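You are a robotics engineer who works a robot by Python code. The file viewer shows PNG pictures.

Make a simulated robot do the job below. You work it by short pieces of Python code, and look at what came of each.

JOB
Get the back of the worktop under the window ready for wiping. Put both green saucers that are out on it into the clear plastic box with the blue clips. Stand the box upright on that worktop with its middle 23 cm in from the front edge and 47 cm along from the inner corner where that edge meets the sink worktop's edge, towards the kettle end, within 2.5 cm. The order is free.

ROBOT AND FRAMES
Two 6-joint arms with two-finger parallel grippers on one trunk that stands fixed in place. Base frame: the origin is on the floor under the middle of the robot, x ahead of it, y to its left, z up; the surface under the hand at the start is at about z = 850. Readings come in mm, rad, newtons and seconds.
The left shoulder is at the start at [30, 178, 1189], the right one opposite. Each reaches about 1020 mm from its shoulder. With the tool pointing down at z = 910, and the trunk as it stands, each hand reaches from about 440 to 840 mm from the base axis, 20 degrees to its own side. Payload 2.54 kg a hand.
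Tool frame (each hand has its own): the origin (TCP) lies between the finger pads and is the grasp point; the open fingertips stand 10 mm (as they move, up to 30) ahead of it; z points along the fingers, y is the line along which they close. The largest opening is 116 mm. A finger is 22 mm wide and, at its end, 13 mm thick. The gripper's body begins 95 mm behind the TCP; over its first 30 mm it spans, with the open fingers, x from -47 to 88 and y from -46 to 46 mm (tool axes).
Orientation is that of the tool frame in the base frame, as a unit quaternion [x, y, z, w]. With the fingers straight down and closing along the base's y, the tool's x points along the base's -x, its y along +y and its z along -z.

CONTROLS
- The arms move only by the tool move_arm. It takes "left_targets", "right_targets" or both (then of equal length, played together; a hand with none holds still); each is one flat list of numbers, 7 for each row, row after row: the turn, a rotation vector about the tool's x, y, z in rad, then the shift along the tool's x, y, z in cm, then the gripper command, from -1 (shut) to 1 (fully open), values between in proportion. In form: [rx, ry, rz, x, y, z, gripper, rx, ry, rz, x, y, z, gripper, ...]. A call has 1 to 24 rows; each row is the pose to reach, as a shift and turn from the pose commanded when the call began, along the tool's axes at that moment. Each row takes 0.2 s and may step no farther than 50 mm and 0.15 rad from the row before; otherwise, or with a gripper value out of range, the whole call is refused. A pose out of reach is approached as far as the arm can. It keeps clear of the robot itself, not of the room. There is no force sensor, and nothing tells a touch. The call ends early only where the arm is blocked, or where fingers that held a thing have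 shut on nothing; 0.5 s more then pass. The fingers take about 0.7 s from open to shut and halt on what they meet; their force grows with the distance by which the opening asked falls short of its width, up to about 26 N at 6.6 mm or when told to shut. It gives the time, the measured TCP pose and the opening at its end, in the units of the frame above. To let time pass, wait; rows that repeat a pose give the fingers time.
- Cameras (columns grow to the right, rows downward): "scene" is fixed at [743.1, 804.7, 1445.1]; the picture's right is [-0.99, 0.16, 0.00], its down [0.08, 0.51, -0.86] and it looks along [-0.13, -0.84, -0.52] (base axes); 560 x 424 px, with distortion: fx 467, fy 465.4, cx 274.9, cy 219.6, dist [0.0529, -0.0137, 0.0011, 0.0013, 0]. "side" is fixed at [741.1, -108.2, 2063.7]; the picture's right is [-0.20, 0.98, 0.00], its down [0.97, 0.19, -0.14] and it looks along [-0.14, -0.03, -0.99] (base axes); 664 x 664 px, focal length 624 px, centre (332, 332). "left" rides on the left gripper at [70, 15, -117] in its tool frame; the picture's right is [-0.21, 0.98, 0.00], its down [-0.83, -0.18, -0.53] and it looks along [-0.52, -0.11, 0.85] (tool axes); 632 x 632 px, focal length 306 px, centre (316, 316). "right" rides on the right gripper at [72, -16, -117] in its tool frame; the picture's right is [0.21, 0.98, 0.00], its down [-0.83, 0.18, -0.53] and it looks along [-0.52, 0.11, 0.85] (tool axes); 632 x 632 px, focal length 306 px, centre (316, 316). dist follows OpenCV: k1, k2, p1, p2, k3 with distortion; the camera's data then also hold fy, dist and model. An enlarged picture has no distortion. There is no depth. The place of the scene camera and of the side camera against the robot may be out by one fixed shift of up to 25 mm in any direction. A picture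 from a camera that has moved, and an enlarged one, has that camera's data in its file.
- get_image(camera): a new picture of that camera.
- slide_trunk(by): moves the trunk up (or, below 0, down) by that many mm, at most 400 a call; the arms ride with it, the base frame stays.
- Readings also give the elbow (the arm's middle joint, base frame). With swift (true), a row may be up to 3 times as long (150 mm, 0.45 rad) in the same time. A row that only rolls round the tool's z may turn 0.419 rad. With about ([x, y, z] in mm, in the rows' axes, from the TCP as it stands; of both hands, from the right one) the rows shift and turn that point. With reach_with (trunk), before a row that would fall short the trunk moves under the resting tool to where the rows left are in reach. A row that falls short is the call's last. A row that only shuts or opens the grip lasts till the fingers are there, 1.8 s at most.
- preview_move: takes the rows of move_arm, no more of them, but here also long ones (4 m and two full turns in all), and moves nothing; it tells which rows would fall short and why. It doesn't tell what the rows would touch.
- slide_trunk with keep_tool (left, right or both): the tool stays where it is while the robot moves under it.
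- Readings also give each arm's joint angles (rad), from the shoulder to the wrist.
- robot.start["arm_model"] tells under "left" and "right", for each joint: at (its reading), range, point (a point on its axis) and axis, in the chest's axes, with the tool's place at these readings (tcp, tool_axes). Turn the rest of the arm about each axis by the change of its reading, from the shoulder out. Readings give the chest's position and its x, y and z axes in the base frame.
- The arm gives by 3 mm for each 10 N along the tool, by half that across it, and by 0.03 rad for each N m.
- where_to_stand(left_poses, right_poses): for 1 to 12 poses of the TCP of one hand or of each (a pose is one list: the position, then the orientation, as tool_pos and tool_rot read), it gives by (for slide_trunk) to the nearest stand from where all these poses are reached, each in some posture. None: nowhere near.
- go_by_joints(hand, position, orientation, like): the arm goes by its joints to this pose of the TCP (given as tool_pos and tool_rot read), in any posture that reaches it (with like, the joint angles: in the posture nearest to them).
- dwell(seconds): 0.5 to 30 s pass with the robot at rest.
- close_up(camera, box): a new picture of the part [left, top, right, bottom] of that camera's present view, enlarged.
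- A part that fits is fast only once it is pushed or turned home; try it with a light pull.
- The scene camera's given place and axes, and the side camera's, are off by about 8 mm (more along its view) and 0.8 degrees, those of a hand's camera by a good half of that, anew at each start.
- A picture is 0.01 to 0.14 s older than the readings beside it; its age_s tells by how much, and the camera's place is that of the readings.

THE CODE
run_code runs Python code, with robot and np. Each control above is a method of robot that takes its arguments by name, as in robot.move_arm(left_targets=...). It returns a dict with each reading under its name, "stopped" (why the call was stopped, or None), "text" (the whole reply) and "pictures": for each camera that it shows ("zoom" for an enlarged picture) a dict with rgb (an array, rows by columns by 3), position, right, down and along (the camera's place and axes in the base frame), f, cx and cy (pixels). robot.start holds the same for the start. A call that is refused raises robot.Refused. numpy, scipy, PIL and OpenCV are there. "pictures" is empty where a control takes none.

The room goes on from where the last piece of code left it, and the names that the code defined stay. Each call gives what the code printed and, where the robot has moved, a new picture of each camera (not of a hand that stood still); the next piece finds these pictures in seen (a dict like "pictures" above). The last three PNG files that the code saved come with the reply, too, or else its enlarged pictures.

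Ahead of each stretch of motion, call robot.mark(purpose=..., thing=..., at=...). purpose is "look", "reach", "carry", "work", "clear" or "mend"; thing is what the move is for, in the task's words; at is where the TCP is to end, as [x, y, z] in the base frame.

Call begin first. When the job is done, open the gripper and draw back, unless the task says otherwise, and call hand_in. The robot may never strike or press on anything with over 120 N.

Request:
begin()

```text
The code runs in /workdir/runs/start0.
t: 0.0
left_tool_pos: [475.6, 93.7, 1265.9]
left_tool_rot: [0.0, 1.0, 0.0, -0.001]
left_finger_gap: 116.0
left_joint angles: [-0.185, 0.07, 0.0, 1.66, 0.0, 1.569, 0.185]
left_elbow: [53.7, 174.5, 1543.2]
right_tool_pos: [427.3, -339.1, 1201.3]
right_tool_rot: [0.0, 1.0, 0.001, -0.002]
right_finger_gap: 116.1
right_joint angles: [0.387, 0.038, 0.0, 1.862, 0.0, 1.569, -0.387]
right_elbow: [40.5, -183.8, 1543.2]
trunk travel left (down, up): [-237.0, 303.0]
chest position: [2.8, 0.0, 1187.9]
chest axes: [[1.0, -0.0002, -0.0021], [0.0002, 1.0, 0.0005], [0.0021, -0.0005, 1.0]]
at 0 s; pictures: scene, right, left, side
```

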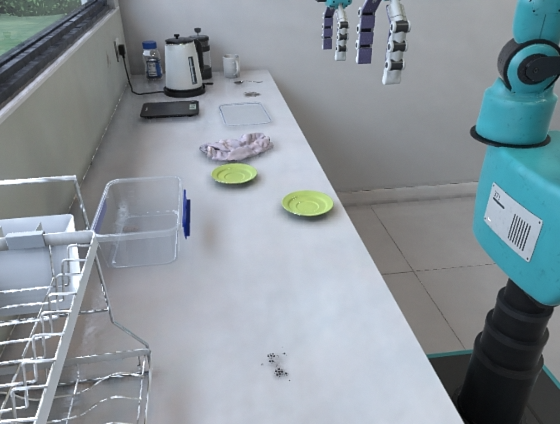

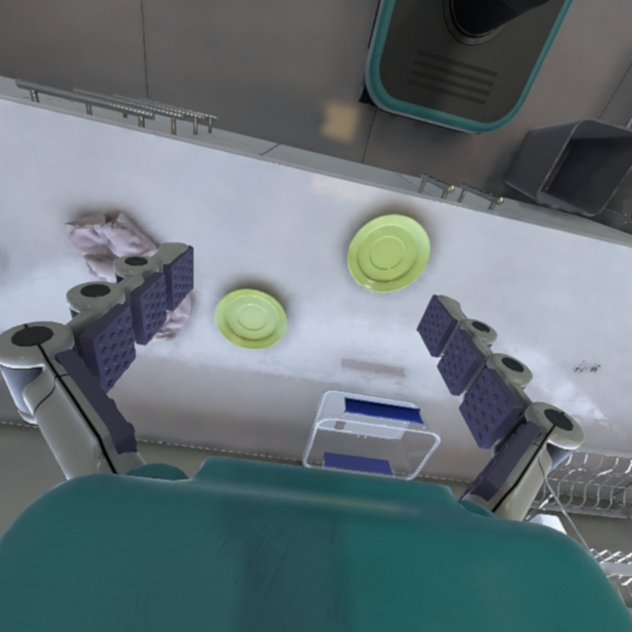

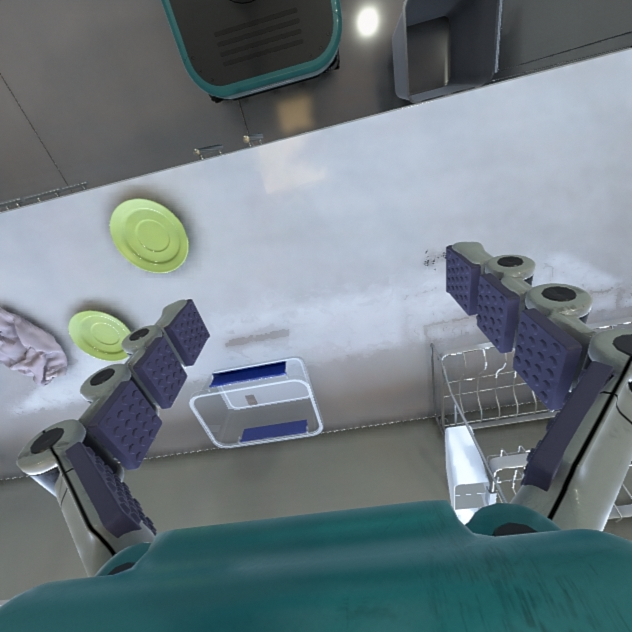

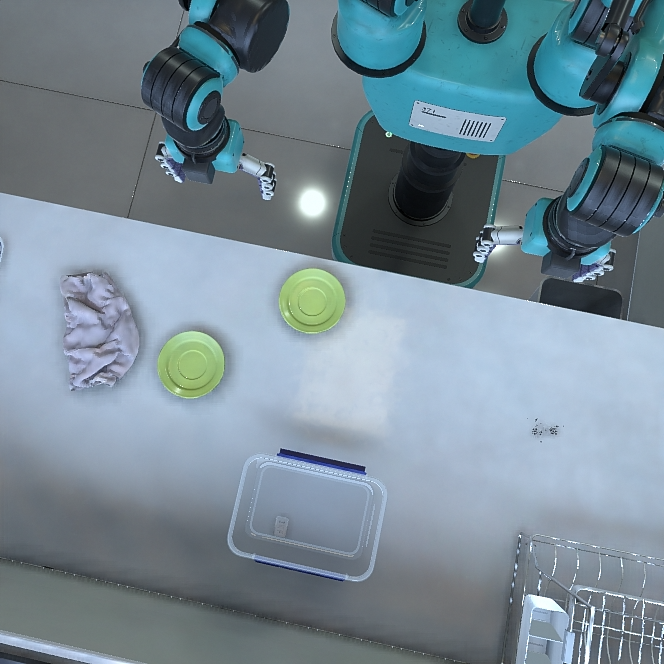

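```python
import numpy as np, cv2, json
from PIL import Image
from scipy.spatial.transform import Rotation as Rot
S=robot.start
print(S.keys())
for k,v in S['pictures'].items():
    print(k,{a:b for a,b in v.items() if a!='rgb'})
print(json.dumps(S['arm_model'],default=lambda o:np.array(o).tolist()))
r=robot.close_up(camera='side',box=[210,420,410,620]); Z1=r['pictures']['zoom']; print({a:b for a,b in Z1.items() if a!='rgb'}, Z1['rgb'].shape)
r=robot.close_up(camera='scene',box=[70,150,210,290]); Z2=r['pictures']['zoom']
r=robot.close_up(camera='scene',box=[195,120,345,270]); Z3=r['pictures']['zoom']
```

```text
dict_keys(['stopped', 'text', 't', 'left_tool_pos', 'left_tool_rot', 'left_finger_gap', 'left_joint angles', 'left_elbow', 'right_tool_pos', 'right_tool_rot', 'right_finger_gap', 'right_joint angles', 'right_elbow', 'trunk travel left (down, up)', 'chest position', 'chest axes', 'pictures', 'arm_model'])
scene {'position': array([ 743.1,  804.7, 1445.1]), 'right': array([-0.9878,  0.1557,  0.    ]), 'down': array([ 0.0807,  0.5121, -0.8551]), 'along': array([-0.1331, -0.8447, -0.5184]), 'f': 467.0, 'cx': 274.9, 'cy': 219.6, 'fy': 465.4, 'dist': array([ 0.0529, -0.0137,  0.0011,  0.0013,  0.    ]), 'model': 'radial', 'age_s': 0.066}
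right {'position': array([ 356.3, -355.5, 1318.2]), 'right': array([-0.2156,  0.9765, -0.0015]), 'down': array([0.8268, 0.1834, 0.5317]), 'along': array([ 0.5195,  0.1134, -0.8469]), 'f': 305.8, 'cx': 316.0, 'cy': 316.0, 'age_s': 0.02}
left {'position': array([ 404.8,  109.8, 1383.5]), 'right': array([2.151e-01, 9.766e-01, 1.000e-04]), 'down': array([ 0.8279, -0.1824,  0.5304]), 'along': array([ 0.518 , -0.114 , -0.8477]), 'f': 305.8, 'cx': 316.0, 'cy': 316.0, 'age_s': 0.022}
side {'position': array([ 741.1, -108.2, 2063.7]), 'right': array([-0.1956,  0.9807,  0.    ]), 'down': array([ 0.9706,  0.1936, -0.1428]), 'along': array([-0.14  , -0.0279, -0.9898]), 'f': 624.1, 'cx': 332.0, 'cy': 332.0, 'age_s': 0.114}
{"left": {"at": [-0.18553, 0.07034, 0.0, 1.66051, -0.00017, 1.56957, 0.18518], "range": [[-2.25147, 2.25147], [-0.90757, 1.46608], [0.0, 0.0], [0.48869, 2.9147], [-2.86234, 2.86234], [-2.00713, 2.00713], [-3.00197, 3.00197]], "point": [[27.8, 178.7, -162.5], [27.5, 178.8, 1.3], [34.6, 177.5, 107.1], [51.1, 174.4, 354.1], [370.7, 114.4, 325.5], [469.0, 96.0, 325.7], [469.2, 96.0, 260.7]], "axis": [[-0.0021, 0.0005, 1.0], [0.0, 0.0, 0.0], [0.0, 0.0, 0.0], [0.0, 0.0, 0.0], [-0.9829, 0.1844, -0.0022], [0.1844, 0.9829, 0.0001], [-0.0034, 0.0005, 1.0]], "slides": [false, false, false, false, false, false, false], "tcp": [469.8, 95.9, 80.7], "tool_axes": [[-1.0, 0.0002, -0.0034], [0.0002, 1.0, -0.0005], [0.0034, -0.0005, -1.0]]}, "right": {"at": [0.38711, 0.03752, 0.0, 1.86157, 0.00035, 1.56957, -0.38711], "range": [[-2.25147, 2.25147], [-0.90757, 1.46608], [0.0, 0.0], [0.48869, 2.9147], [-2.86234, 2.86234], [-2.00713, 2.00713], [-3.00197, 3.00197]], "point": [[27.8, -177.6, -162.3], [27.5, -177.5, 1.5], [30.9, -178.9, 107.5], [39.0, -182.3, 354.8], [328.7, -300.4, 262.0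], [421.3, -338.2, 262.2], [421.6, -338.2, 197.2]], "axis": [[0.0021, -0.0005, -1.0], [0.0, 0.0, 0.0], [0.0, 0.0, 0.0], [0.0, 0.0, 0.0], [0.926, -0.3776, 0.0022], [0.3776, 0.926, 0.0007], [0.0033, -0.0006, -1.0]], "slides": [false, false, false, false, false, false, false], "tcp": [422.2, -338.3, 17.2], "tool_axes": [[-1.0, 0.0001, -0.0033], [0.0001, 1.0, -0.0006], [0.0033, -0.0006, -1.0]]}}
{'position': array([ 741.1, -108.2, 2063.7]), 'right': array([-0.1956,  0.9807,  0.    ]), 'down': array([ 0.9706,  0.1936, -0.1428]), 'along': array([-0.14  , -0.0279, -0.9898]), 'f': 2072.1, 'cx': 405.0, 'cy': -292.2, 'age_s': 0.114} (664, 664, 3)
at 0 s; pictures: 002_zoom.png, 003_zoom.png, 004_zoom.png
```

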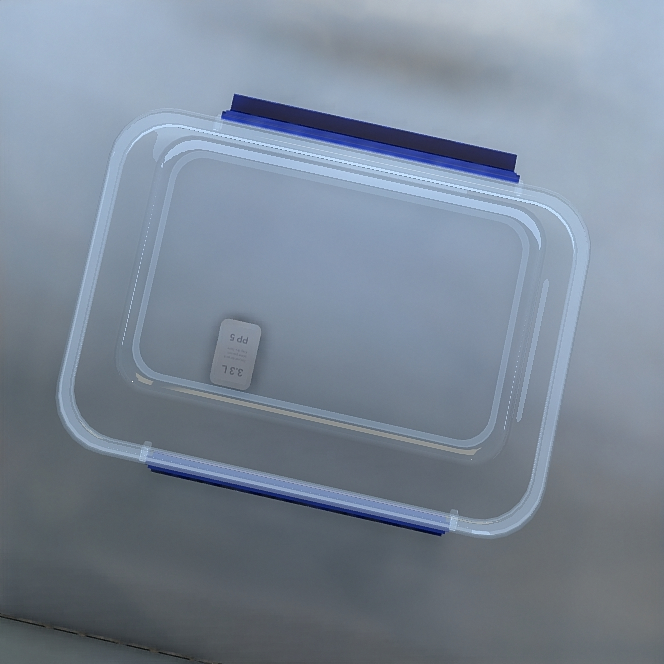

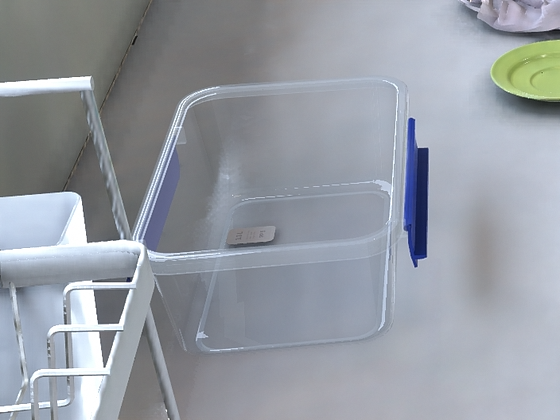

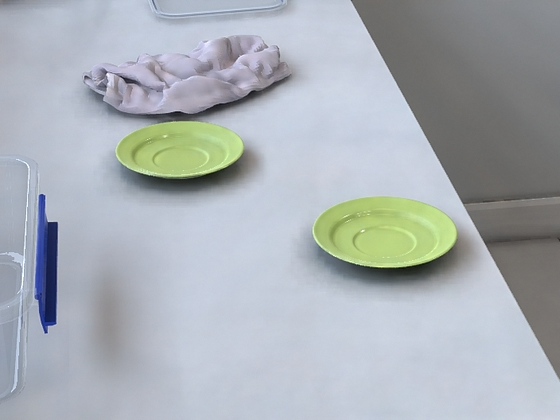

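```python
def ray(c,u,v):
    f=c['f']; fy=c.get('fy',f)
    if 'dist' in c and c['dist'] is not None:
        K=np.array([[f,0,c['cx']],[0,fy,c['cy']],[0,0,1]])
        x,y=cv2.undistortPoints(np.array([[[u,v]]],float),K,np.array(c['dist']))[0,0]
    else: x,y=(u-c['cx'])/f,(v-c['cy'])/fy
    d=np.array(c['along'])+x*np.array(c['right'])+y*np.array(c['down'])
    return np.array(c['position'],float),d/np.linalg.norm(d)
def onz(c,u,v,z=850):
    o,d=ray(c,u,v); return o+d*(z-o[2])/d[2]
def proj(c,P):
    P=np.atleast_2d(np.array(P,float))-np.array(c['position'])
    M=np.linalg.inv(np.array([c['right'],c['down'],c['along']]).T)
    Q=P@M.T
    x,y=Q[:,0]/Q[:,2],Q[:,1]/Q[:,2]
    if 'dist' in c and c['dist'] is not None:
        k1,k2,p1,p2,k3=c['dist']; r2=x*x+y*y; k=1+k1*r2+k2*r2**2+k3*r2**3
        x,y=x*k+2*p1*x*y+p2*(r2+2*x*x), y*k+p1*(r2+2*y*y)+2*p2*x*y
    return np.c_[c['cx']+c['f']*x,c['cy']+c.get('fy',c['f'])*y]
def tri(obs):
    A=np.zeros((3,3));b=np.zeros(3);rs=[]
    for c,u,v in obs:
        o,d=ray(c,u,v);M=np.eye(3)-np.outer(d,d);A+=M;b+=M@o;rs.append((o,M))
    p=np.linalg.solve(A,b);return p,[round(float(np.linalg.norm(M@(p-o))),1) for o,M in rs]
np.set_printoptions(precision=1,suppress=True)
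P0=S['pictures']
for n,pts in {'side':[(0,193),(130,219),(340,262),(540,302),(663,327),(0,558),(470,662)],'left':[(0,212),(200,163),(410,105),(631,48),(631,30),(500,72),(0,479),(430,417)],'right':[(0,98),(300,169),(631,243)],'scene':[(268,70),(340,200),(463,423)]}.items():
    for p in pts: print(n,p,onz(P0[n],*p))
print('saucer A',tri([(P0['side'],312,300),(P0['scene'],307,203),(P0['left'],149,235),(P0['right'],389,252)]))
print('saucer B',tri([(P0['side'],191,364),(P0['scene'],234,174),(P0['right'],251,318)]))
print('crumbs',tri([(P0['side'],545,431),(P0['scene'],275,365),(P0['left'],434,260),(P0['right'],587,368)]))
r=robot.close_up(camera='left',box=[432,0,632,200]); Z4=r['pictures']['zoom']
r=robot.close_up(camera='right',box=[432,100,632,300]); Z5=r['pictures']['zoom']
r=robot.close_up(camera='side',box=[504,220,664,380]); Z6=r['pictures']['zoom']
```

```text
side (0, 193) [ 421.7 -859.1  850. ]
side (130, 219) [ 423.3 -587.1  850. ]
side (340, 262) [ 427.8 -154.4  850. ]
side (540, 302) [430.1 249.4 850. ]
side (663, 327) [432.3 494.2 850. ]
side (0, 558) [1108.8 -667.   850. ]
side (470, 662) [1117.   223.7  850. ]
left (0, 212) [ 412.1 -440.8  850. ]
left (200, 163) [415.4 -78.7 850. ]
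left (410, 105) [410.5 247.  850. ]
left (631, 48) [410.5 537.4 850. ]
left (631, 30) [391.  531.7 850. ]
left (500, 72) [399.3 369.7 850. ]
left (0, 479) [ 1100.6 -1042.4   850. ]
left (430, 417) [1096.3  260.4  850. ]
right (0, 98) [ 414.8 -748.   850. ]
right (300, 169) [ 412.9 -366.5  850. ]
right (631, 243) [404.3 160.8 850. ]
scene (268, 70) [  392.2 -1654.    850. ]
scene (340, 200) [ 405.1 -237.2  850. ]
scene (463, 423) [414.5 425.7 850. ]
saucer A (array([ 503.9, -203. ,  861.6]), [15.9, 6.2, 4.7, 8.3])
saucer B (array([ 674.9, -403.3,  860.4]), [12.1, 7.6, 7.9])
crumbs (array([664. , 286.7, 842. ]), [17.9, 7.9, 6.8, 11.1])
at 0 s; pictures: 005_zoom.png, 006_zoom.png, 007_zoom.png
```

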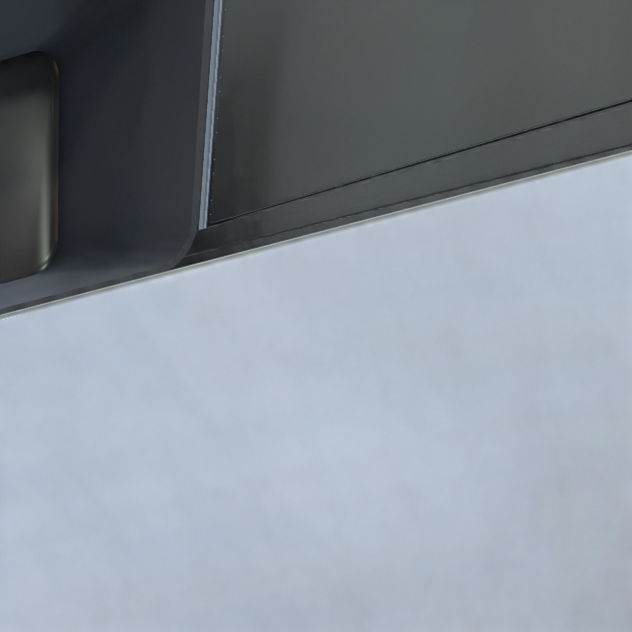

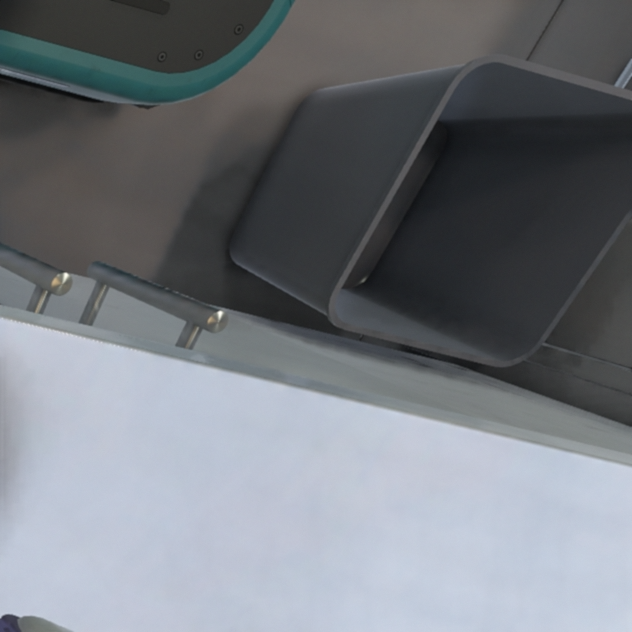

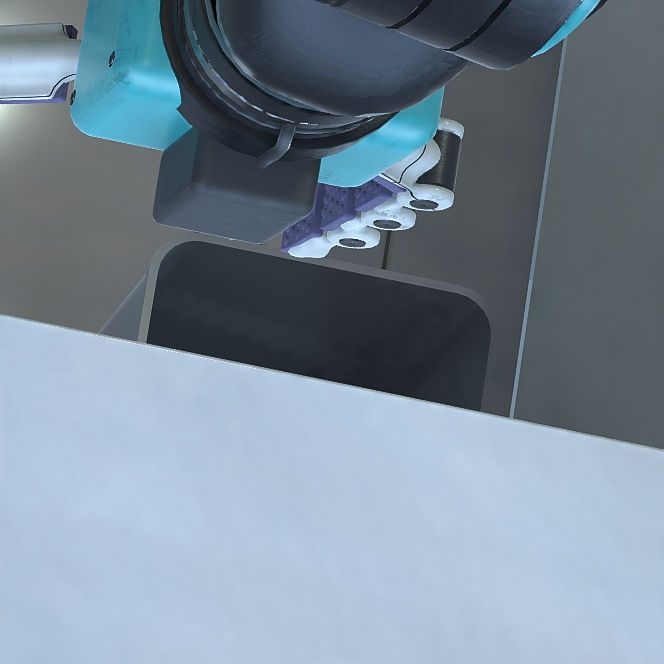

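```python
print(onz(Z4,205,225,0),onz(Z4,218,0,0),onz(Z6,513,415,0),onz(Z6,563,42,0))
r=robot.close_up(camera='scene',box=[310,0,430,92]); Z7=r['pictures']['zoom']
r=robot.close_up(camera='scene',box=[235,335,315,395]); Z8=r['pictures']['zoom']
r=robot.close_up(camera='scene',box=[272,178,342,231]); Z9=r['pictures']['zoom']
```

```text
[385.7 772.8   0. ] [199.2 769.3  -0. ] [215.7 796.9   0. ] [-102.  797.    0.]
at 0 s; pictures: 008_zoom.png, 009_zoom.png, 010_zoom.png
```

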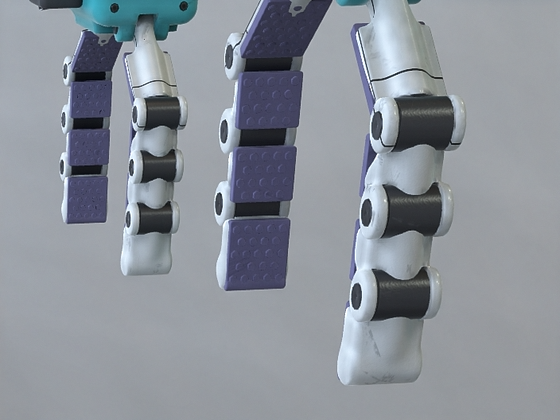

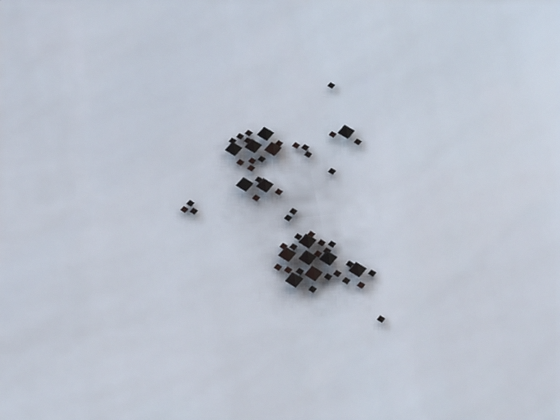

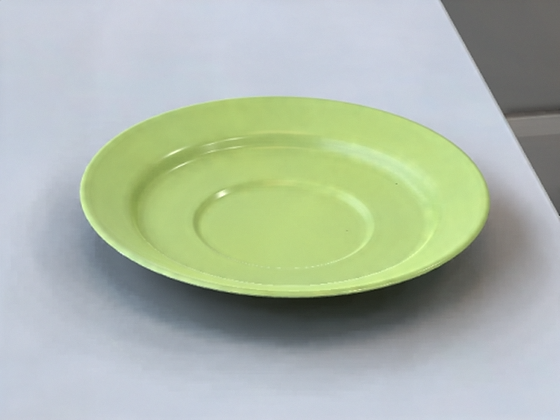

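```python
def zoom(cam,u,v,half):
    W,H={'scene':(560,424),'side':(664,664),'left':(632,632),'right':(632,632)}[cam]
    l=int(max(0,min(W-2*half,u-half))); t=int(max(0,min(H-2*half,v-half)))
    return robot.close_up(camera=cam,box=[l,t,l+2*half,t+2*half])['pictures']['zoom']
C={}
C['side_cr']=zoom('side',545,431,30)
C['left_cr']=zoom('left',434,260,30)
C['right_cr']=zoom('right',587,368,30)
C['scene_cr']=Z8
```

```text
at 0 s; pictures: 011_zoom.png, 012_zoom.png, 013_zoom.png
```

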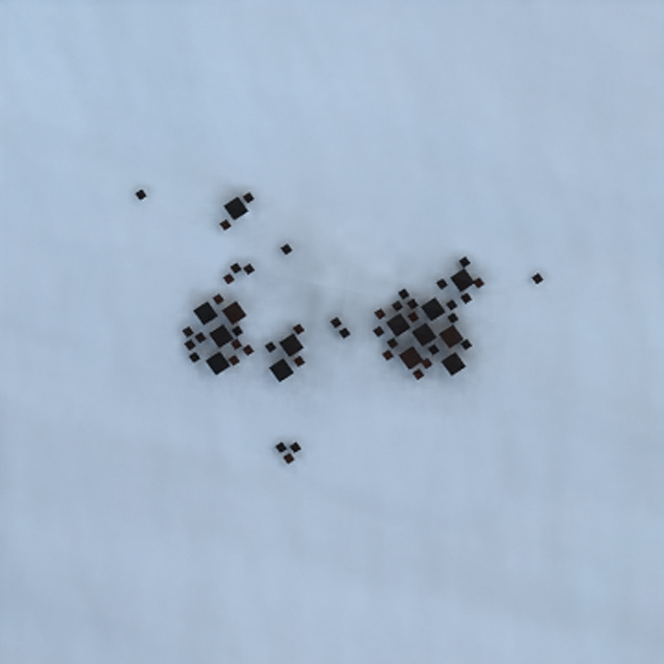

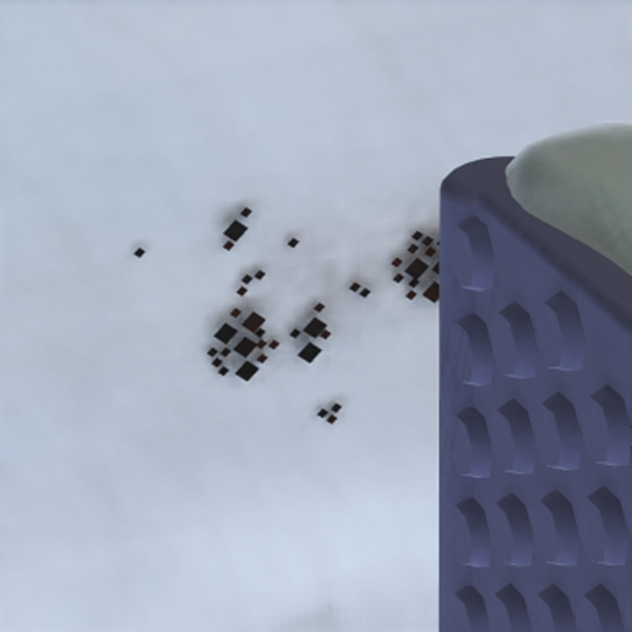

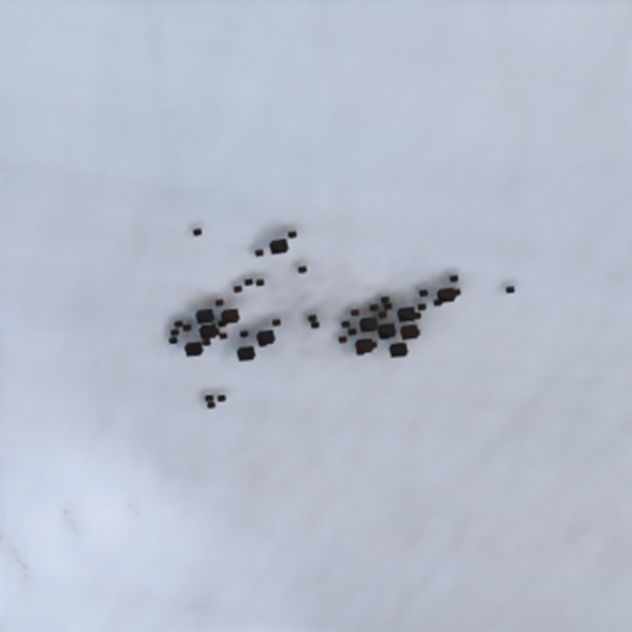

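```python
C['left_box']=zoom('left',257,400,75)
C['right_box']=zoom('right',372,430,75)
C['scene_box']=zoom('scene',142,222,56)
C['side_box']=Z1
```

```text
at 0 s; pictures: 014_zoom.png, 015_zoom.png, 016_zoom.png
```

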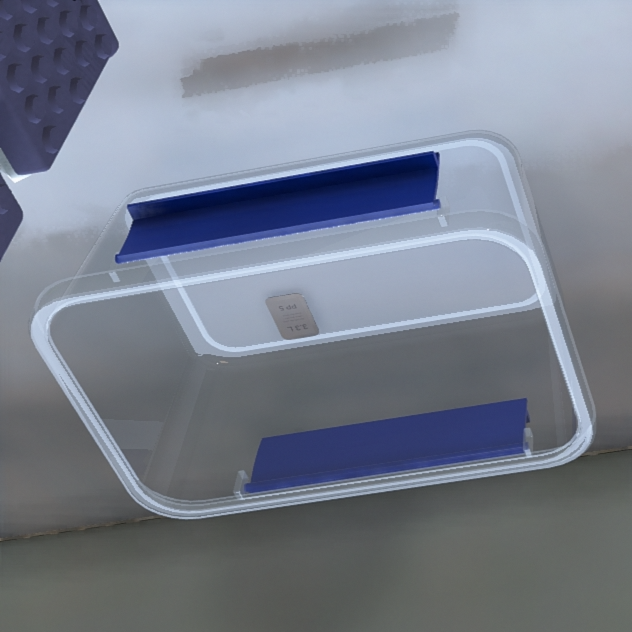

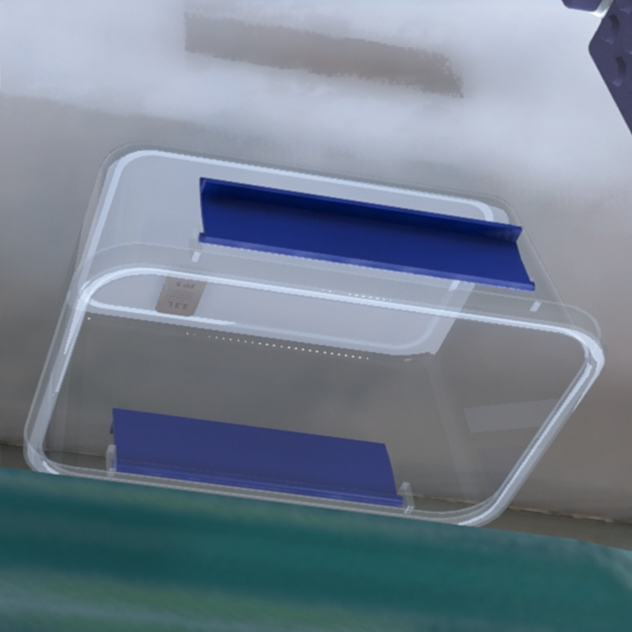

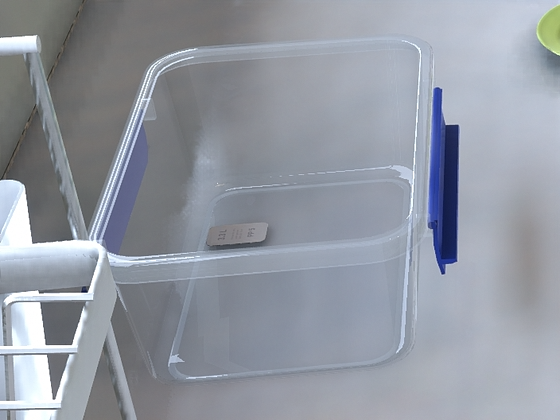

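```python
C['left_A']=zoom('left',149,235,50)
C['right_A']=zoom('right',389,252,50)
C['side_A']=zoom('side',312,300,45)
C['scene_A']=Z9
```

```text
at 0 s; pictures: 017_zoom.png, 018_zoom.png, 019_zoom.png
```

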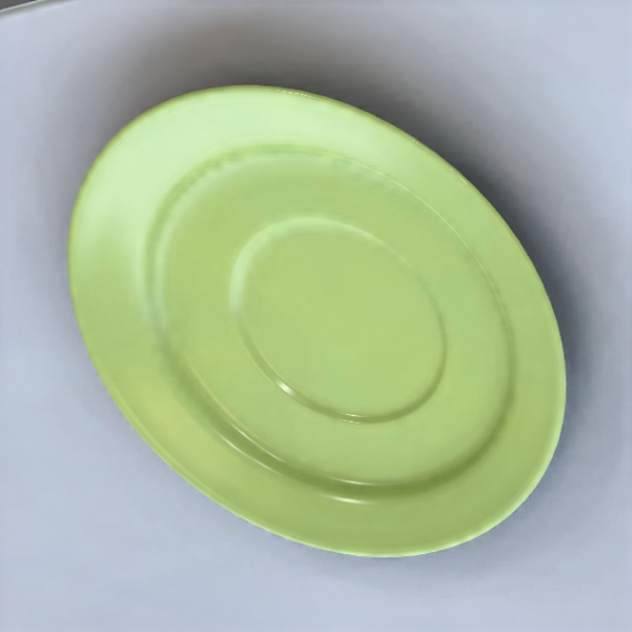

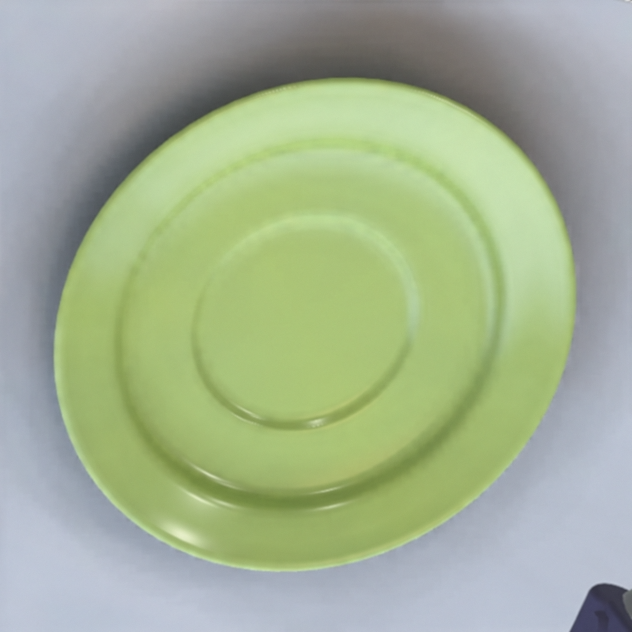

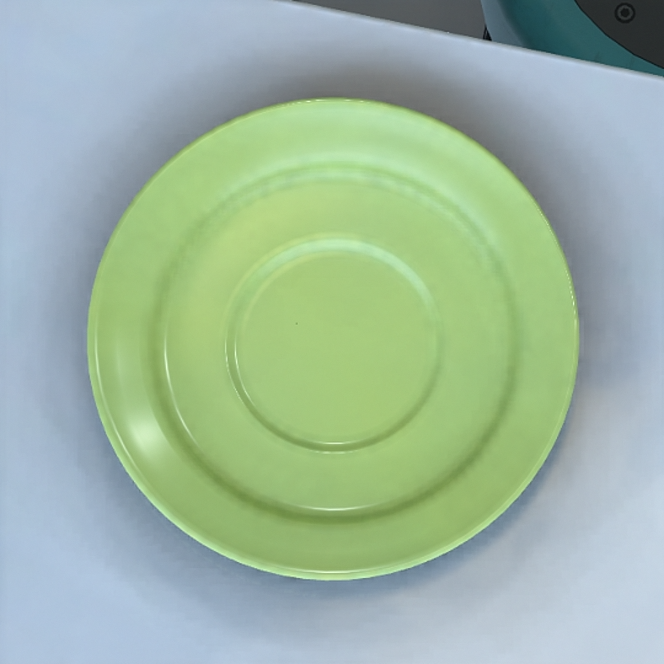

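```python
C['right_B']=zoom('right',251,318,50)
C['side_B']=zoom('side',191,364,45)
C['scene_B']=zoom('scene',234,174,32)
```

```text
at 0 s; pictures: 020_zoom.png, 021_zoom.png, 022_zoom.png
```

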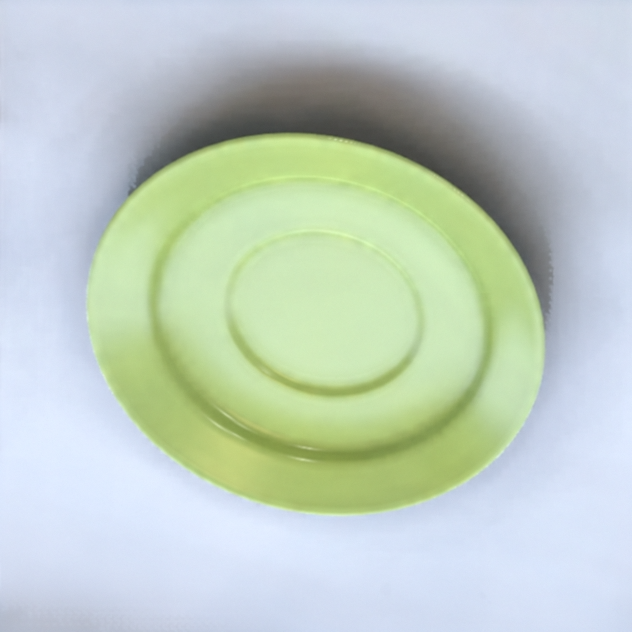

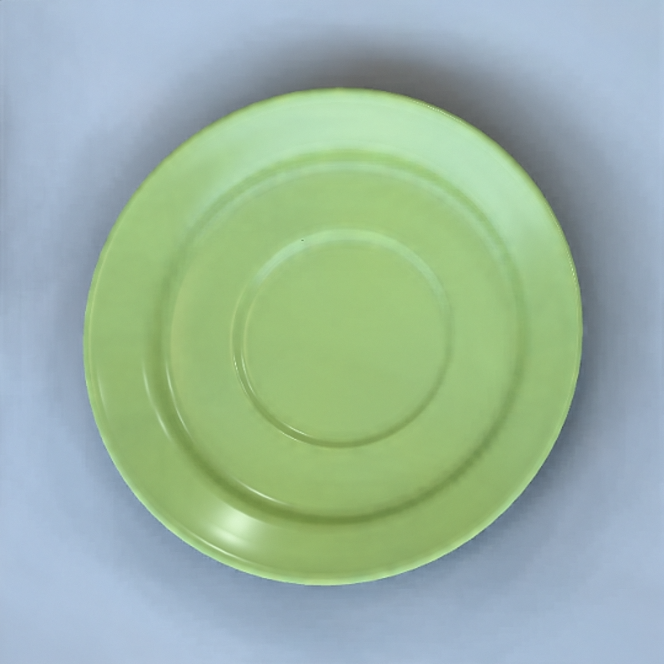

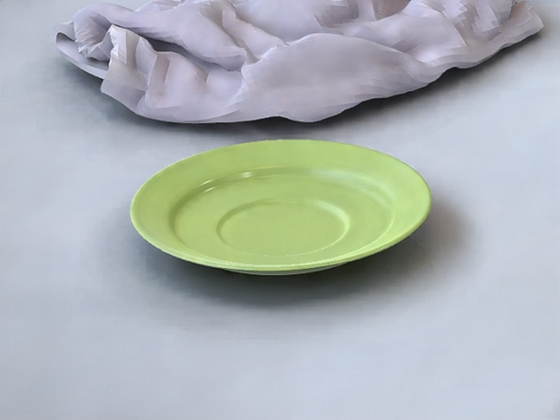

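```python
C['left_f1']=zoom('left',180,335,50)
C['left_f2']=zoom('left',475,285,50)
C['right_f1']=zoom('right',170,285,50)
C['right_f2']=zoom('right',445,330,50)
def tile(ims,name,cols=2):
    ims=[i['rgb'] if isinstance(i,dict) else i for i in ims]
    h=max(i.shape[0] for i in ims);w=max(i.shape[1] for i in ims)
    rows=(len(ims)+cols-1)//cols
    T=np.zeros((rows*h,cols*w,3),np.uint8)
    for k,i in enumerate(ims): T[(k//cols)*h:(k//cols)*h+i.shape[0],(k%cols)*w:(k%cols)*w+i.shape[1]]=i
    Image.fromarray(T).save(name)
tile([C['left_f1'],C['left_f2']],'fl.png');tile([C['right_f1'],C['right_f2']],'fr.png')
C['scene_f']=Z7
C['side_hr']=zoom('side',215,160,70);C['side_hl']=zoom('side',545,240,80)
tile([C['side_hr'],C['side_hl']],'sh.png')
```

```text
at 0 s; pictures: fl.png, fr.png, sh.png
```

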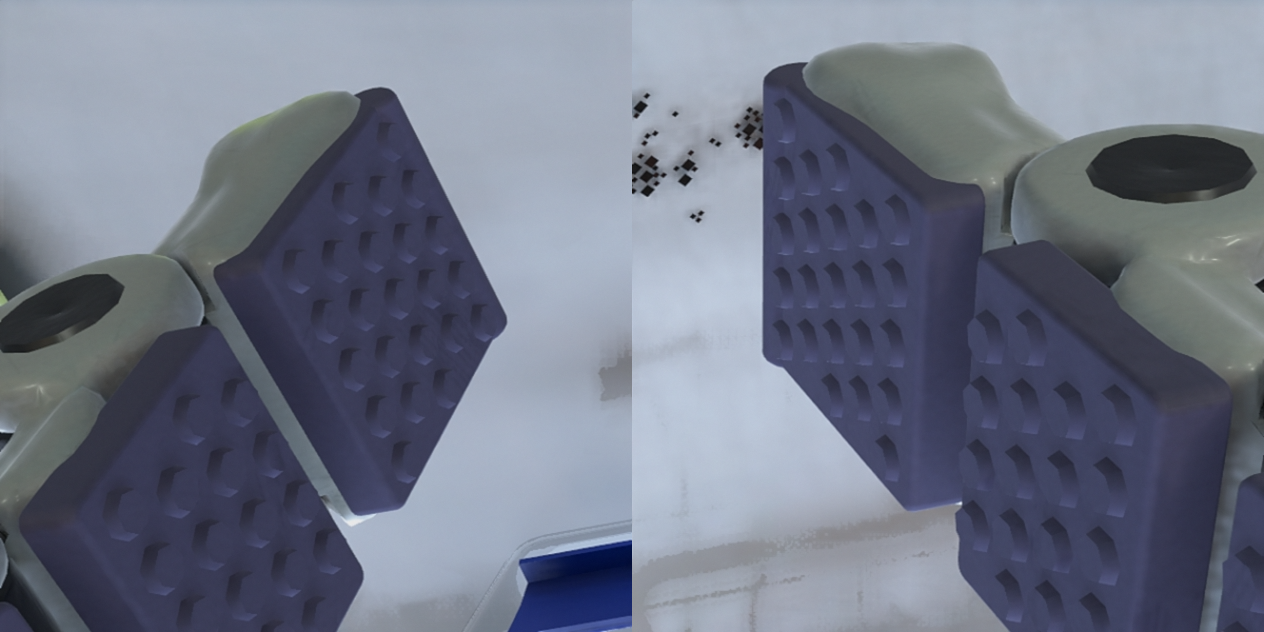

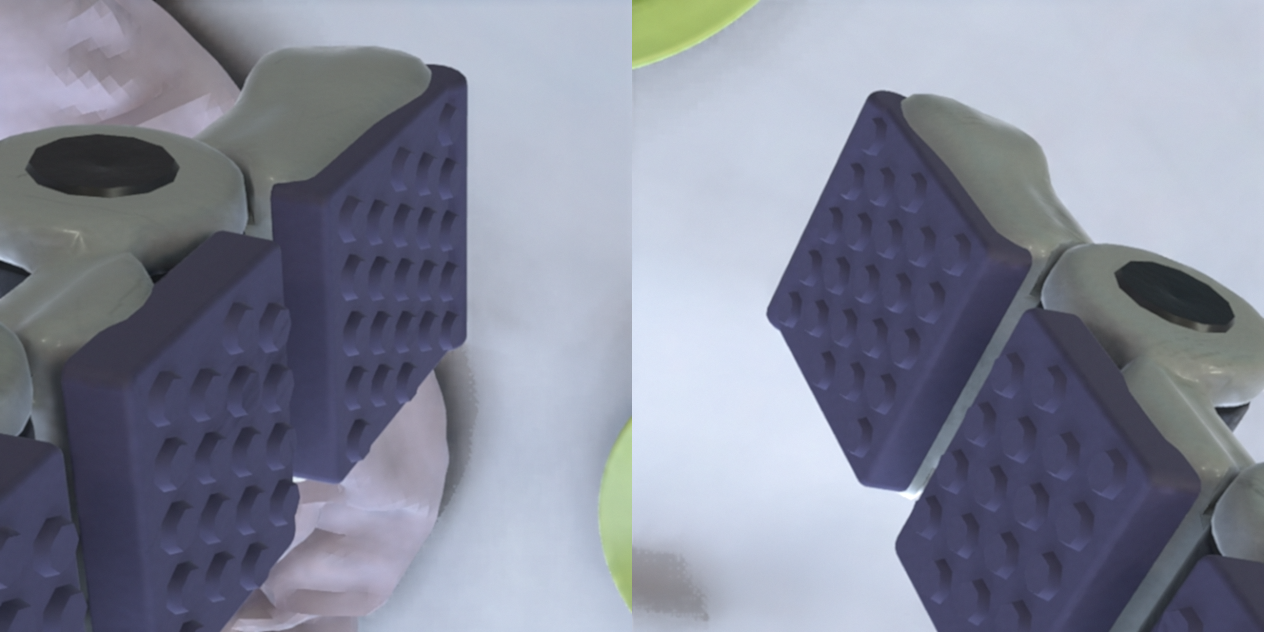

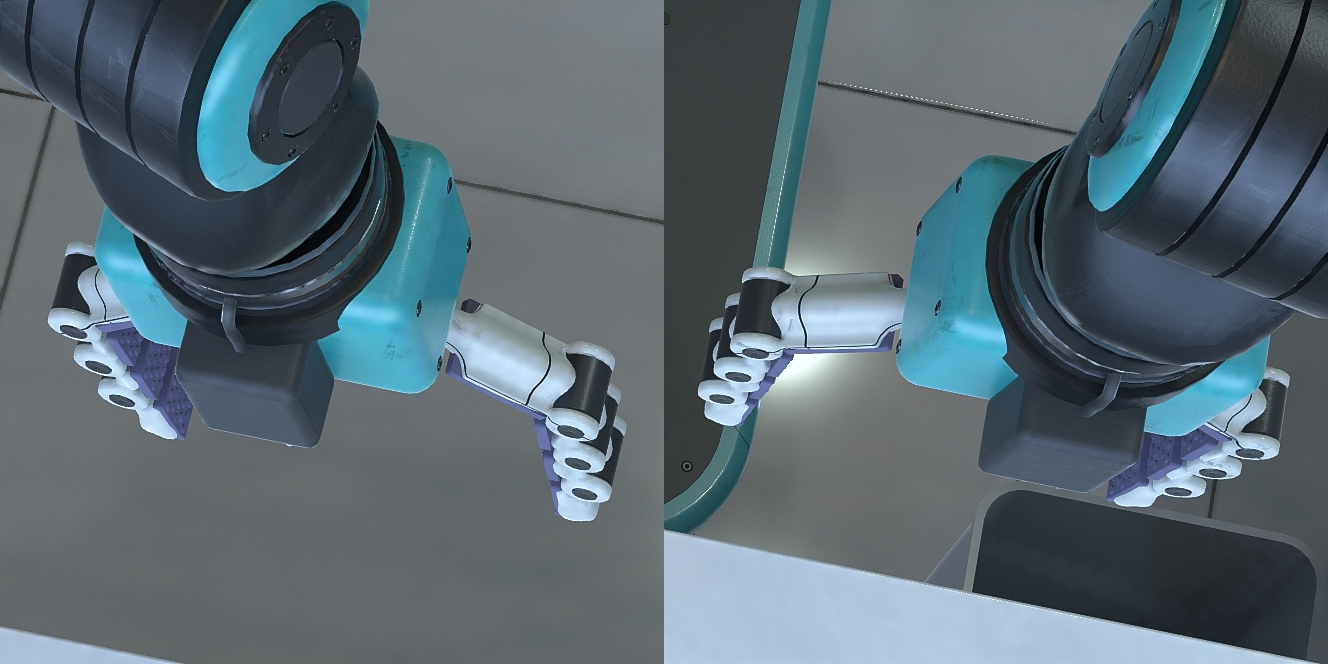

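```python
from scipy.optimize import least_squares
def green_contour(c,n=60):
    im=c['rgb'].astype(float); g=cv2.GaussianBlur(im[...,1]-im[...,2],(0,0),1.0)
    m=(g>14).astype(np.uint8)
    cs,_=cv2.findContours(m,cv2.RETR_EXTERNAL,cv2.CHAIN_APPROX_NONE)
    k=max(cs,key=cv2.contourArea)[:,0,:].astype(float)
    return k[np.linspace(0,len(k)-1,n,endpoint=False).astype(int)]
for k in ['left','right','side','scene']: C[k+'_0']=P0[k]
C['left_e']=Z4;C['right_e']=Z5;C['side_e']=Z6
camof=lambda k:k.split('_')[0]
def corr(c,p):
    M=np.array([c['right'],c['down'],c['along']],float).T
    M2=M@Rot.from_rotvec(p[3:6]).as_matrix()
    d=dict(c); d['position']=np.array(c['position'])+M@p[:3]; d['right'],d['down'],d['along']=M2.T
    return d
PT={ # name: (on table?, obs)
'p1':(1,[('side_cr',140.5,194),('left_cr',139.5,252),('right_cr',197,232),('scene_cr',331,85.5)]),
'p2':(1,[('side_cr',537,278.5),('right_cr',510,289.5),('scene_cr',380.5,319)]),
'p4':(1,[('side_cr',288.3,451),('left_cr',330,413),('right_cr',214,400.5),('scene_cr',189.3,207.7)]),
'lab':(0,[('side_box',237,354),('left_box',292,316),('scene_box',238,235)]),
'lip1':(0,[('side_box',234,94),('left_box',127,205),('right_box',205,178),('scene_box',459,125)]),
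'lip2':(0,[('side_box',517,155),('left_box',433,152),('right_box',522,226),('scene_box',457,261)]),
'h1':(0,[('side_box',222,115),('left_box',116,259),('right_box',199,237),('scene_box',438,90)]),
'h2':(0,[('side_box',520,179),('left_box',440,204),('right_box',534,286)]),
}
CIRC={'A':[(k,green_contour(C[k])) for k in ['left_A','right_A','side_A','scene_A']],'B':[(k,green_contour(C[k])) for k in ['right_B','side_B','scene_B']]}
def pose_of(r,h): return np.array(r[h+'_tool_pos'],float),Rot.from_quat(r[h+'_tool_rot'])
T0={h:pose_of(S,h) for h in ['left','right']}
# finger obs: cam key, hand pose, sx, sy, tip?, u, v
FO=[('left_f1','left',1,-1,1,390,91),('left_f1','left',-1,-1,1,507,322),('left_f1','left',1,-1,0,240,280),('left_f1','left',-1,-1,0,402,510),
('left_f2','left',1,1,1,132,76),('left_f2','left',-1,1,1,132,358),('left_f2','left',1,1,0,290,208),('left_f2','left',-1,1,0,275,508),
('right_f1','right',1,-1,1,466,76),('right_f1','right',-1,-1,1,466,342),('right_f1','right',1,-1,0,328,200),('right_f1','right',-1,-1,0,338,482),
('right_f2','right',1,1,1,239,95),('right_f2','right',-1,1,1,135,315),('right_f2','right',1,1,0,371,262),('right_f2','right',-1,1,0,230,484),
('scene_f','left',1,-1,1,286,290),('scene_f','left',-1,-1,1,226,290),('scene_f','left',1,-1,0,290,220),('scene_f','left',-1,-1,0,230,220),
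('scene_f','right',1,-1,1,106,223),('scene_f','right',-1,-1,1,66,223),('scene_f','right',1,-1,0,108,177),('scene_f','right',-1,-1,0,68,177),
('side_hr','right',-1,-1,1,185,439),('side_hr','right',-1,1,1,556,515),('side_hl','left',-1,-1,1,82,426),('side_hl','left',-1,1,1,444,501)]
EDGE=[('left_e',0,318),('left_e',631,152),('right_e',0,319),('right_e',631,465),('side_e',0,315),('side_e',663,450),('side_A',290,1),('side_A',663,77),('scene_A',441,0),('scene_A',559,214),('side_0',0,193),('scene_0',463,423),('scene_0',268,70),('left_A',0,20),('right_0',0,98)]
CAMS=['left','right','side','scene']
def rays(c,uv):
    uv=np.asarray(uv,float)
    d=np.array(c['along'])+np.outer((uv[:,0]-c['cx'])/c['f'],c['right'])+np.outer((uv[:,1]-c['cy'])/c.get('fy',c['f']),c['down'])
    return np.array(c['position'],float),d
def onzs(c,uv,z):
    o,d=rays(c,uv); return o+d*((z-o[2])/d[:,2])[:,None]
def BA(verbose=True):
    names=list(PT)
    x0=np.r_[np.zeros(24),np.zeros(3),850,411,0,504,-203,675,-403,868,65,10.5,58.5,10,58.5,-15,np.concatenate([tri([(C[k],u,v) for k,u,v in PT[n][1]])[0] for n in names])]
    def res(x,show=False):
        cp={c:x[6*i:6*i+6]*[1,1,1,1e-3,1e-3,1e-3] for i,c in enumerate(CAMS)}
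        cache={}
        def cc(k):
            if k not in cache: cache[k]=corr(C[k],cp[camof(k)])
            return cache[k]
        sh=x[24:27];zt,ea,eb=x[27:30];cen={'A':x[30:32],'B':x[32:34]};zr,R=x[34:36];a,g,z1,g2,z2=x[36:41]
        out=[]
        for c in CAMS:
            M=np.array([P0[c]['right'],P0[c]['down'],P0[c]['along']]).T
            if c in('left','right'): out+=list(cp[c][:3]/[2.5,2.5,3.5])+list(cp[c][3:]/0.005)
            else: out+=list((cp[c][:3]-M.T@sh)/[5,5,8])+list(cp[c][3:]/0.009)
        out+=list(sh/12)+[(zt-850)/5,eb/0.03,(a-10.5)/1,(g-58.5)/1,(z1-10)/1]
        for i,n in enumerate(names):
            p=x[41+3*i:44+3*i]; e=[]
            if PT[n][0]: out.append((p[2]-zt-0.5)/0.5)
            for k,u,v in PT[n][1]:
                o,d=ray(cc(k),u,v); w=np.cross(d,p-o); out+=list(w/(0.3 if PT[n][0] else 0.9)); e.append(np.linalg.norm(w))
            if show: print(n,p,np.array(e))
        for n in CIRC:
            for k,uv in CIRC[n]:
                Q=onzs(cc(k),uv,zr); e=np.linalg.norm(Q[:,:2]-cen[n],axis=1)-R
                out+=list(e/(3.0 if 'scene' in k else 1.2))
                if show: print(n,k,round(e.mean(),2),round(e.std(),2))
        e=[]
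        for k,h,sx,sy,t,u,v in FO:
            p=T0[h][0]+T0[h][1].apply([sx*a,sy*(g if t else g2),z1 if t else z2])
            o,d=ray(cc(k),u,v); w=np.cross(d,p-o); out+=list(w/(0.5 if camof(k)==h else 1.2)); e.append(np.linalg.norm(w))
        if show: print('fing',np.array(e))
        e=[]
        for k,u,v in EDGE:
            q=onz(cc(k),u,v,zt); e.append(q[0]-ea-eb*q[1]); out.append(e[-1]/(3 if k.endswith('_0') else 1))
        if show: print('edge',np.array(e))
        return np.array(out)
    s=least_squares(res,x0,loss='soft_l1',f_scale=2,max_nfev=40); x=s.x
    if verbose: res(x,True)
    sd=np.sqrt(np.diag(np.linalg.inv(s.jac.T@s.jac)))
    for i,c in enumerate(CAMS): print(c,x[6*i:6*i+6],sd[6*i:6*i+6])
    print('shift',x[24:27],'table',x[27],sd[27],'edge',x[28],x[29],'A',x[30:32],'B',x[32:34],'rim',x[34:36],sd[30:36],'finger',x[36:41])
    global CP; CP={c:x[6*i:6*i+6]*[1,1,1,1e-3,1e-3,1e-3] for i,c in enumerate(CAMS)}
    return x
X=BA()
K=lambda k:corr(C[k],CP[camof(k)])
```

```text
p1 [644.4 244.9 851.6] [0. 0. 0. 0.]
p2 [644.5 313.8 851.7] [0. 0. 0.]
p4 [682.1 276.6 851.7] [0.1 0.1 0.  0.1]
lab [ 934.8 -170.6  853.1] [0.5 0.6 0.2]
lip1 [ 793.2 -199.5  902.4] [0.2 0.3 0.4 0.5]
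lip2 [793.3 -41.9 902.3] [0.  0.4 0.5 0. ]
h1 [ 803.9 -201.6  928. ] [0.2 0.2 0.1 0.2]
h2 [803.9 -39.4 928.2] [0.1 0.4 0.3]
A left_A 0.05 0.12
A right_A 0.01 0.11
A side_A -0.09 0.08
A scene_A 0.44 0.45
B right_B -0.03 0.21
B side_B -0.14 0.1
B scene_B 0.92 0.89
fing [0.2 0.2 1.  0.5 0.2 0.4 0.2 0.4 0.2 0.3 0.2 0.5 0.2 0.2 0.7 0.5 1.2 0.1
 0.4 1.  1.1 0.7 0.4 0.8 0.3 0.4 0.7 0.1]
edge [-0.1 -0.2  0.2 -0.7  0.6  0.3 -0.1 -0.1 -0.1 -0.2  0.9  1.2  0.5  0.2
 -1.6]
left [-1.5  3.1  5.  -0.2  1.3  5.1] [0.4 0.6 1.1 1.8 1.6 1.3]
right [ 1.9  5.1 -4.3 -4.9 -1.   6. ] [0.3 0.6 1.1 1.6 1.2 1.2]
side [ -4.8  -7.3  13.6   4.9  -3.4 -10.9] [2.2 2.5 1.9 2.5 2.  1.3]
scene [  8.7  -1.1  16.5  -2.9 -12.9   2.3] [1.5 1.8 2.6 1.3 1.4 1.5]
shift [-8.3 -7.8 -6.9] table 851.1272551745503 1.5828427228021074 edge 418.0900297808623 -0.0003422306583440413 A [ 508.3 -203.7] B [ 676.6 -403.1] rim [866.9  64.6] [0.6 0.5 0.8 0.7 1.4 0.1] finger [ 10.7  58.   10.5  59.3 -12. ]
at 0 s; pictures: none, as the robot has not moved
```

```python
ZT=X[27]
def rrect(cx,cy,hx,hy,r,z,yaw=0,n=10):
    P=[]
    for (sx,sy,a0) in [(1,1,0),(-1,1,90),(-1,-1,180),(1,-1,270)]:
        for a in np.radians(np.linspace(a0,a0+90,n)): P.append([sx*(hx-r)+r*np.cos(a),sy*(hy-r)+r*np.sin(a),0])
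    return Rot.from_rotvec([0,0,yaw]).apply(P)+[cx,cy,z]
def sd_rr(Q,cx,cy,hx,hy,r,yaw=0):
    q=Rot.from_rotvec([0,0,-yaw]).apply(Q-[cx,cy,0])[:,:2]; q=np.abs(q)-[hx-r,hy-r]
    return np.linalg.norm(np.maximum(q,0),axis=1)+np.minimum(q.max(1),0)-r
rim={'side_box':[(180,125),(350,160),(530,199),(572,260),(550,380),(531,480),(480,523),(300,489),(120,447),(73,400),(97,270),(118,170)],
'left_box':[(80,303),(270,268),(470,236),(530,270),(555,340),(580,420),(545,457),(370,486),(200,510),(140,490),(90,412),(45,335)],
'right_box':[(160,272),(350,298),(550,329),(592,360),(545,435),(505,495),(440,515),(80,310),(60,380),(42,445)],
'scene_box':[(200,53),(300,48),(390,44),(421,65),(418,140),(414,210),(370,241),(250,251),(140,260),(108,235),(130,155),(155,80)]}
def f(x): return np.concatenate([sd_rr(onzs(K(k),uv,x[5]),*x[:5],x[6]) for k,uv in rim.items()])
s=least_squares(f,[900,-120,85,120,25,950,0]); print(s.x,np.degrees(s.x[6]),f(s.x))
bot={'side_box':[(200,140),(360,172),(510,205),(549,255),(528,355),(512,430),(470,459),(310,428),(150,393),(117,350),(138,255),(156,175)],
'left_box':[(150,186),(300,158),(470,131),(520,160),(535,220)],'right_box':[(140,143),(300,167),(480,195),(102,175),(90,230)],'scene_box':[(200,382),(290,374),(380,364),(413,340)]}
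def f2(x): return np.concatenate([sd_rr(onzs(K(k),uv,x[5]),*x[:5],0) for k,uv in bot.items()])
s2=least_squares(f2,[900,-120,75,110,25,855]); print(s2.x,f2(s2.x))
outer=[(170,108),(560,190),(590,255),(565,380),(545,490),(480,538),(110,456),(56,400),(80,275),(105,160)]
print(onzs(K('side_box'),outer,s.x[5]-4))
# saucer inner circles
inner={'well_top':{'scene_A':[(190,222),(283,179),(376,222),(283,268)],'side_A':[(225,343),(334,236),(443,343),(334,452)],'left_A':[(230,285),(300,215),(448,350),(360,423)]},
'step_top':{'scene_A':[(130,205),(285,133),(443,205)],'side_A':[(152,340),(334,162),(517,340),(334,521)],'left_A':[(142,270),(280,144),(517,360),(360,502)],'right_A':[(114,350),(330,139),(508,300),(280,508)]},
'step_bot':{'scene_A':[(137,212),(285,144),(435,215)],'side_A':[(163,342),(334,176),(505,342),(334,510)],'left_A':[(158,270),(285,153),(509,360),(360,485)],'right_A':[(124,350),(330,150),(494,300),(280,494)]}}
for n,d in inner.items():
    g=lambda x:np.concatenate([np.linalg.norm(onzs(K(k),uv,x[1])[:,:2]-X[30:32],axis=1)-x[0] for k,uv in d.items()])
    q=least_squares(g,[40,860]); print(n,q.x-[0,ZT],g(q.x))
a=zoom('side',375,520,25);b=zoom('scene',170,238,20);c=zoom('left',305,385,22);d=zoom('scene',234,182,14)
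tile([a,b,c,d],'det.png')
```

```text
[ 894.1 -125.2   81.7  121.6   32.1  943.3    0. ] 0.5124284356452116 [ 0.9  0.6 -0.2 -1.3 -1.7 -1.2  1.7  2.5  0.6  1.  -0.4  0.2 -0.7 -0.
 -0.3 -0.2  0.2 -0.   1.4  2.4  1.6  2.   0.4  1.4  0.7  0.5 -1.7  2.9
  2.1  2.2 -4.6  0.8 -0.3 -0.8  1.8 -2.7 -3.9  0.4  0.2 -0.3  0.7 -1.3
 -1.  -3.1 -1.3 -2. ]
[ 893.1 -124.2   71.3  111.3   24.3  856.4] [-2.3 -1.5 -1.8  2.3  1.5  0.9 -1.2  0.3  0.5  1.2  0.6  0.6  1.9  2.8
  0.8 -0.  -2.2  1.6 -0.2 -0.3  0.2 -2.7 -0.7 -0.4 -1.1 -0.7]
[[ 805.4 -228.2  939.3]
 [ 804.4  -18.7  939.3]
 [ 833.6    3.2  939.3]
 [ 898.     2.7  939.3]
 [ 953.6    3.3  939.3]
 [ 983.5  -24.6  939.3]
 [ 983.5 -219.1  939.3]
 [ 962.3 -252.8  939.3]
 [ 898.6 -255.   939.3]
 [ 838.7 -255.6  939.3]]
well_top [29.   4.8] [ 0.5 -0.4  0.6 -0.5 -0.1  0.3 -0.2 -0.1 -0.3  0.4  0.1 -0.2]
step_top [48.9 10.8] [-0.3 -0.1  1.6 -1.1 -0.9 -0.6 -0.6 -0.7  0.1  1.   1.4 -0.1 -0.1  0.6
 -0.3]
step_bot [45.9  8.2] [ 0.4  0.   2.1 -0.9 -1.1 -0.7 -0.9 -0.5  0.2  0.8  0.3  0.1 -0.5  0.8
 -0.2]
at 0 s; pictures: det.png
```

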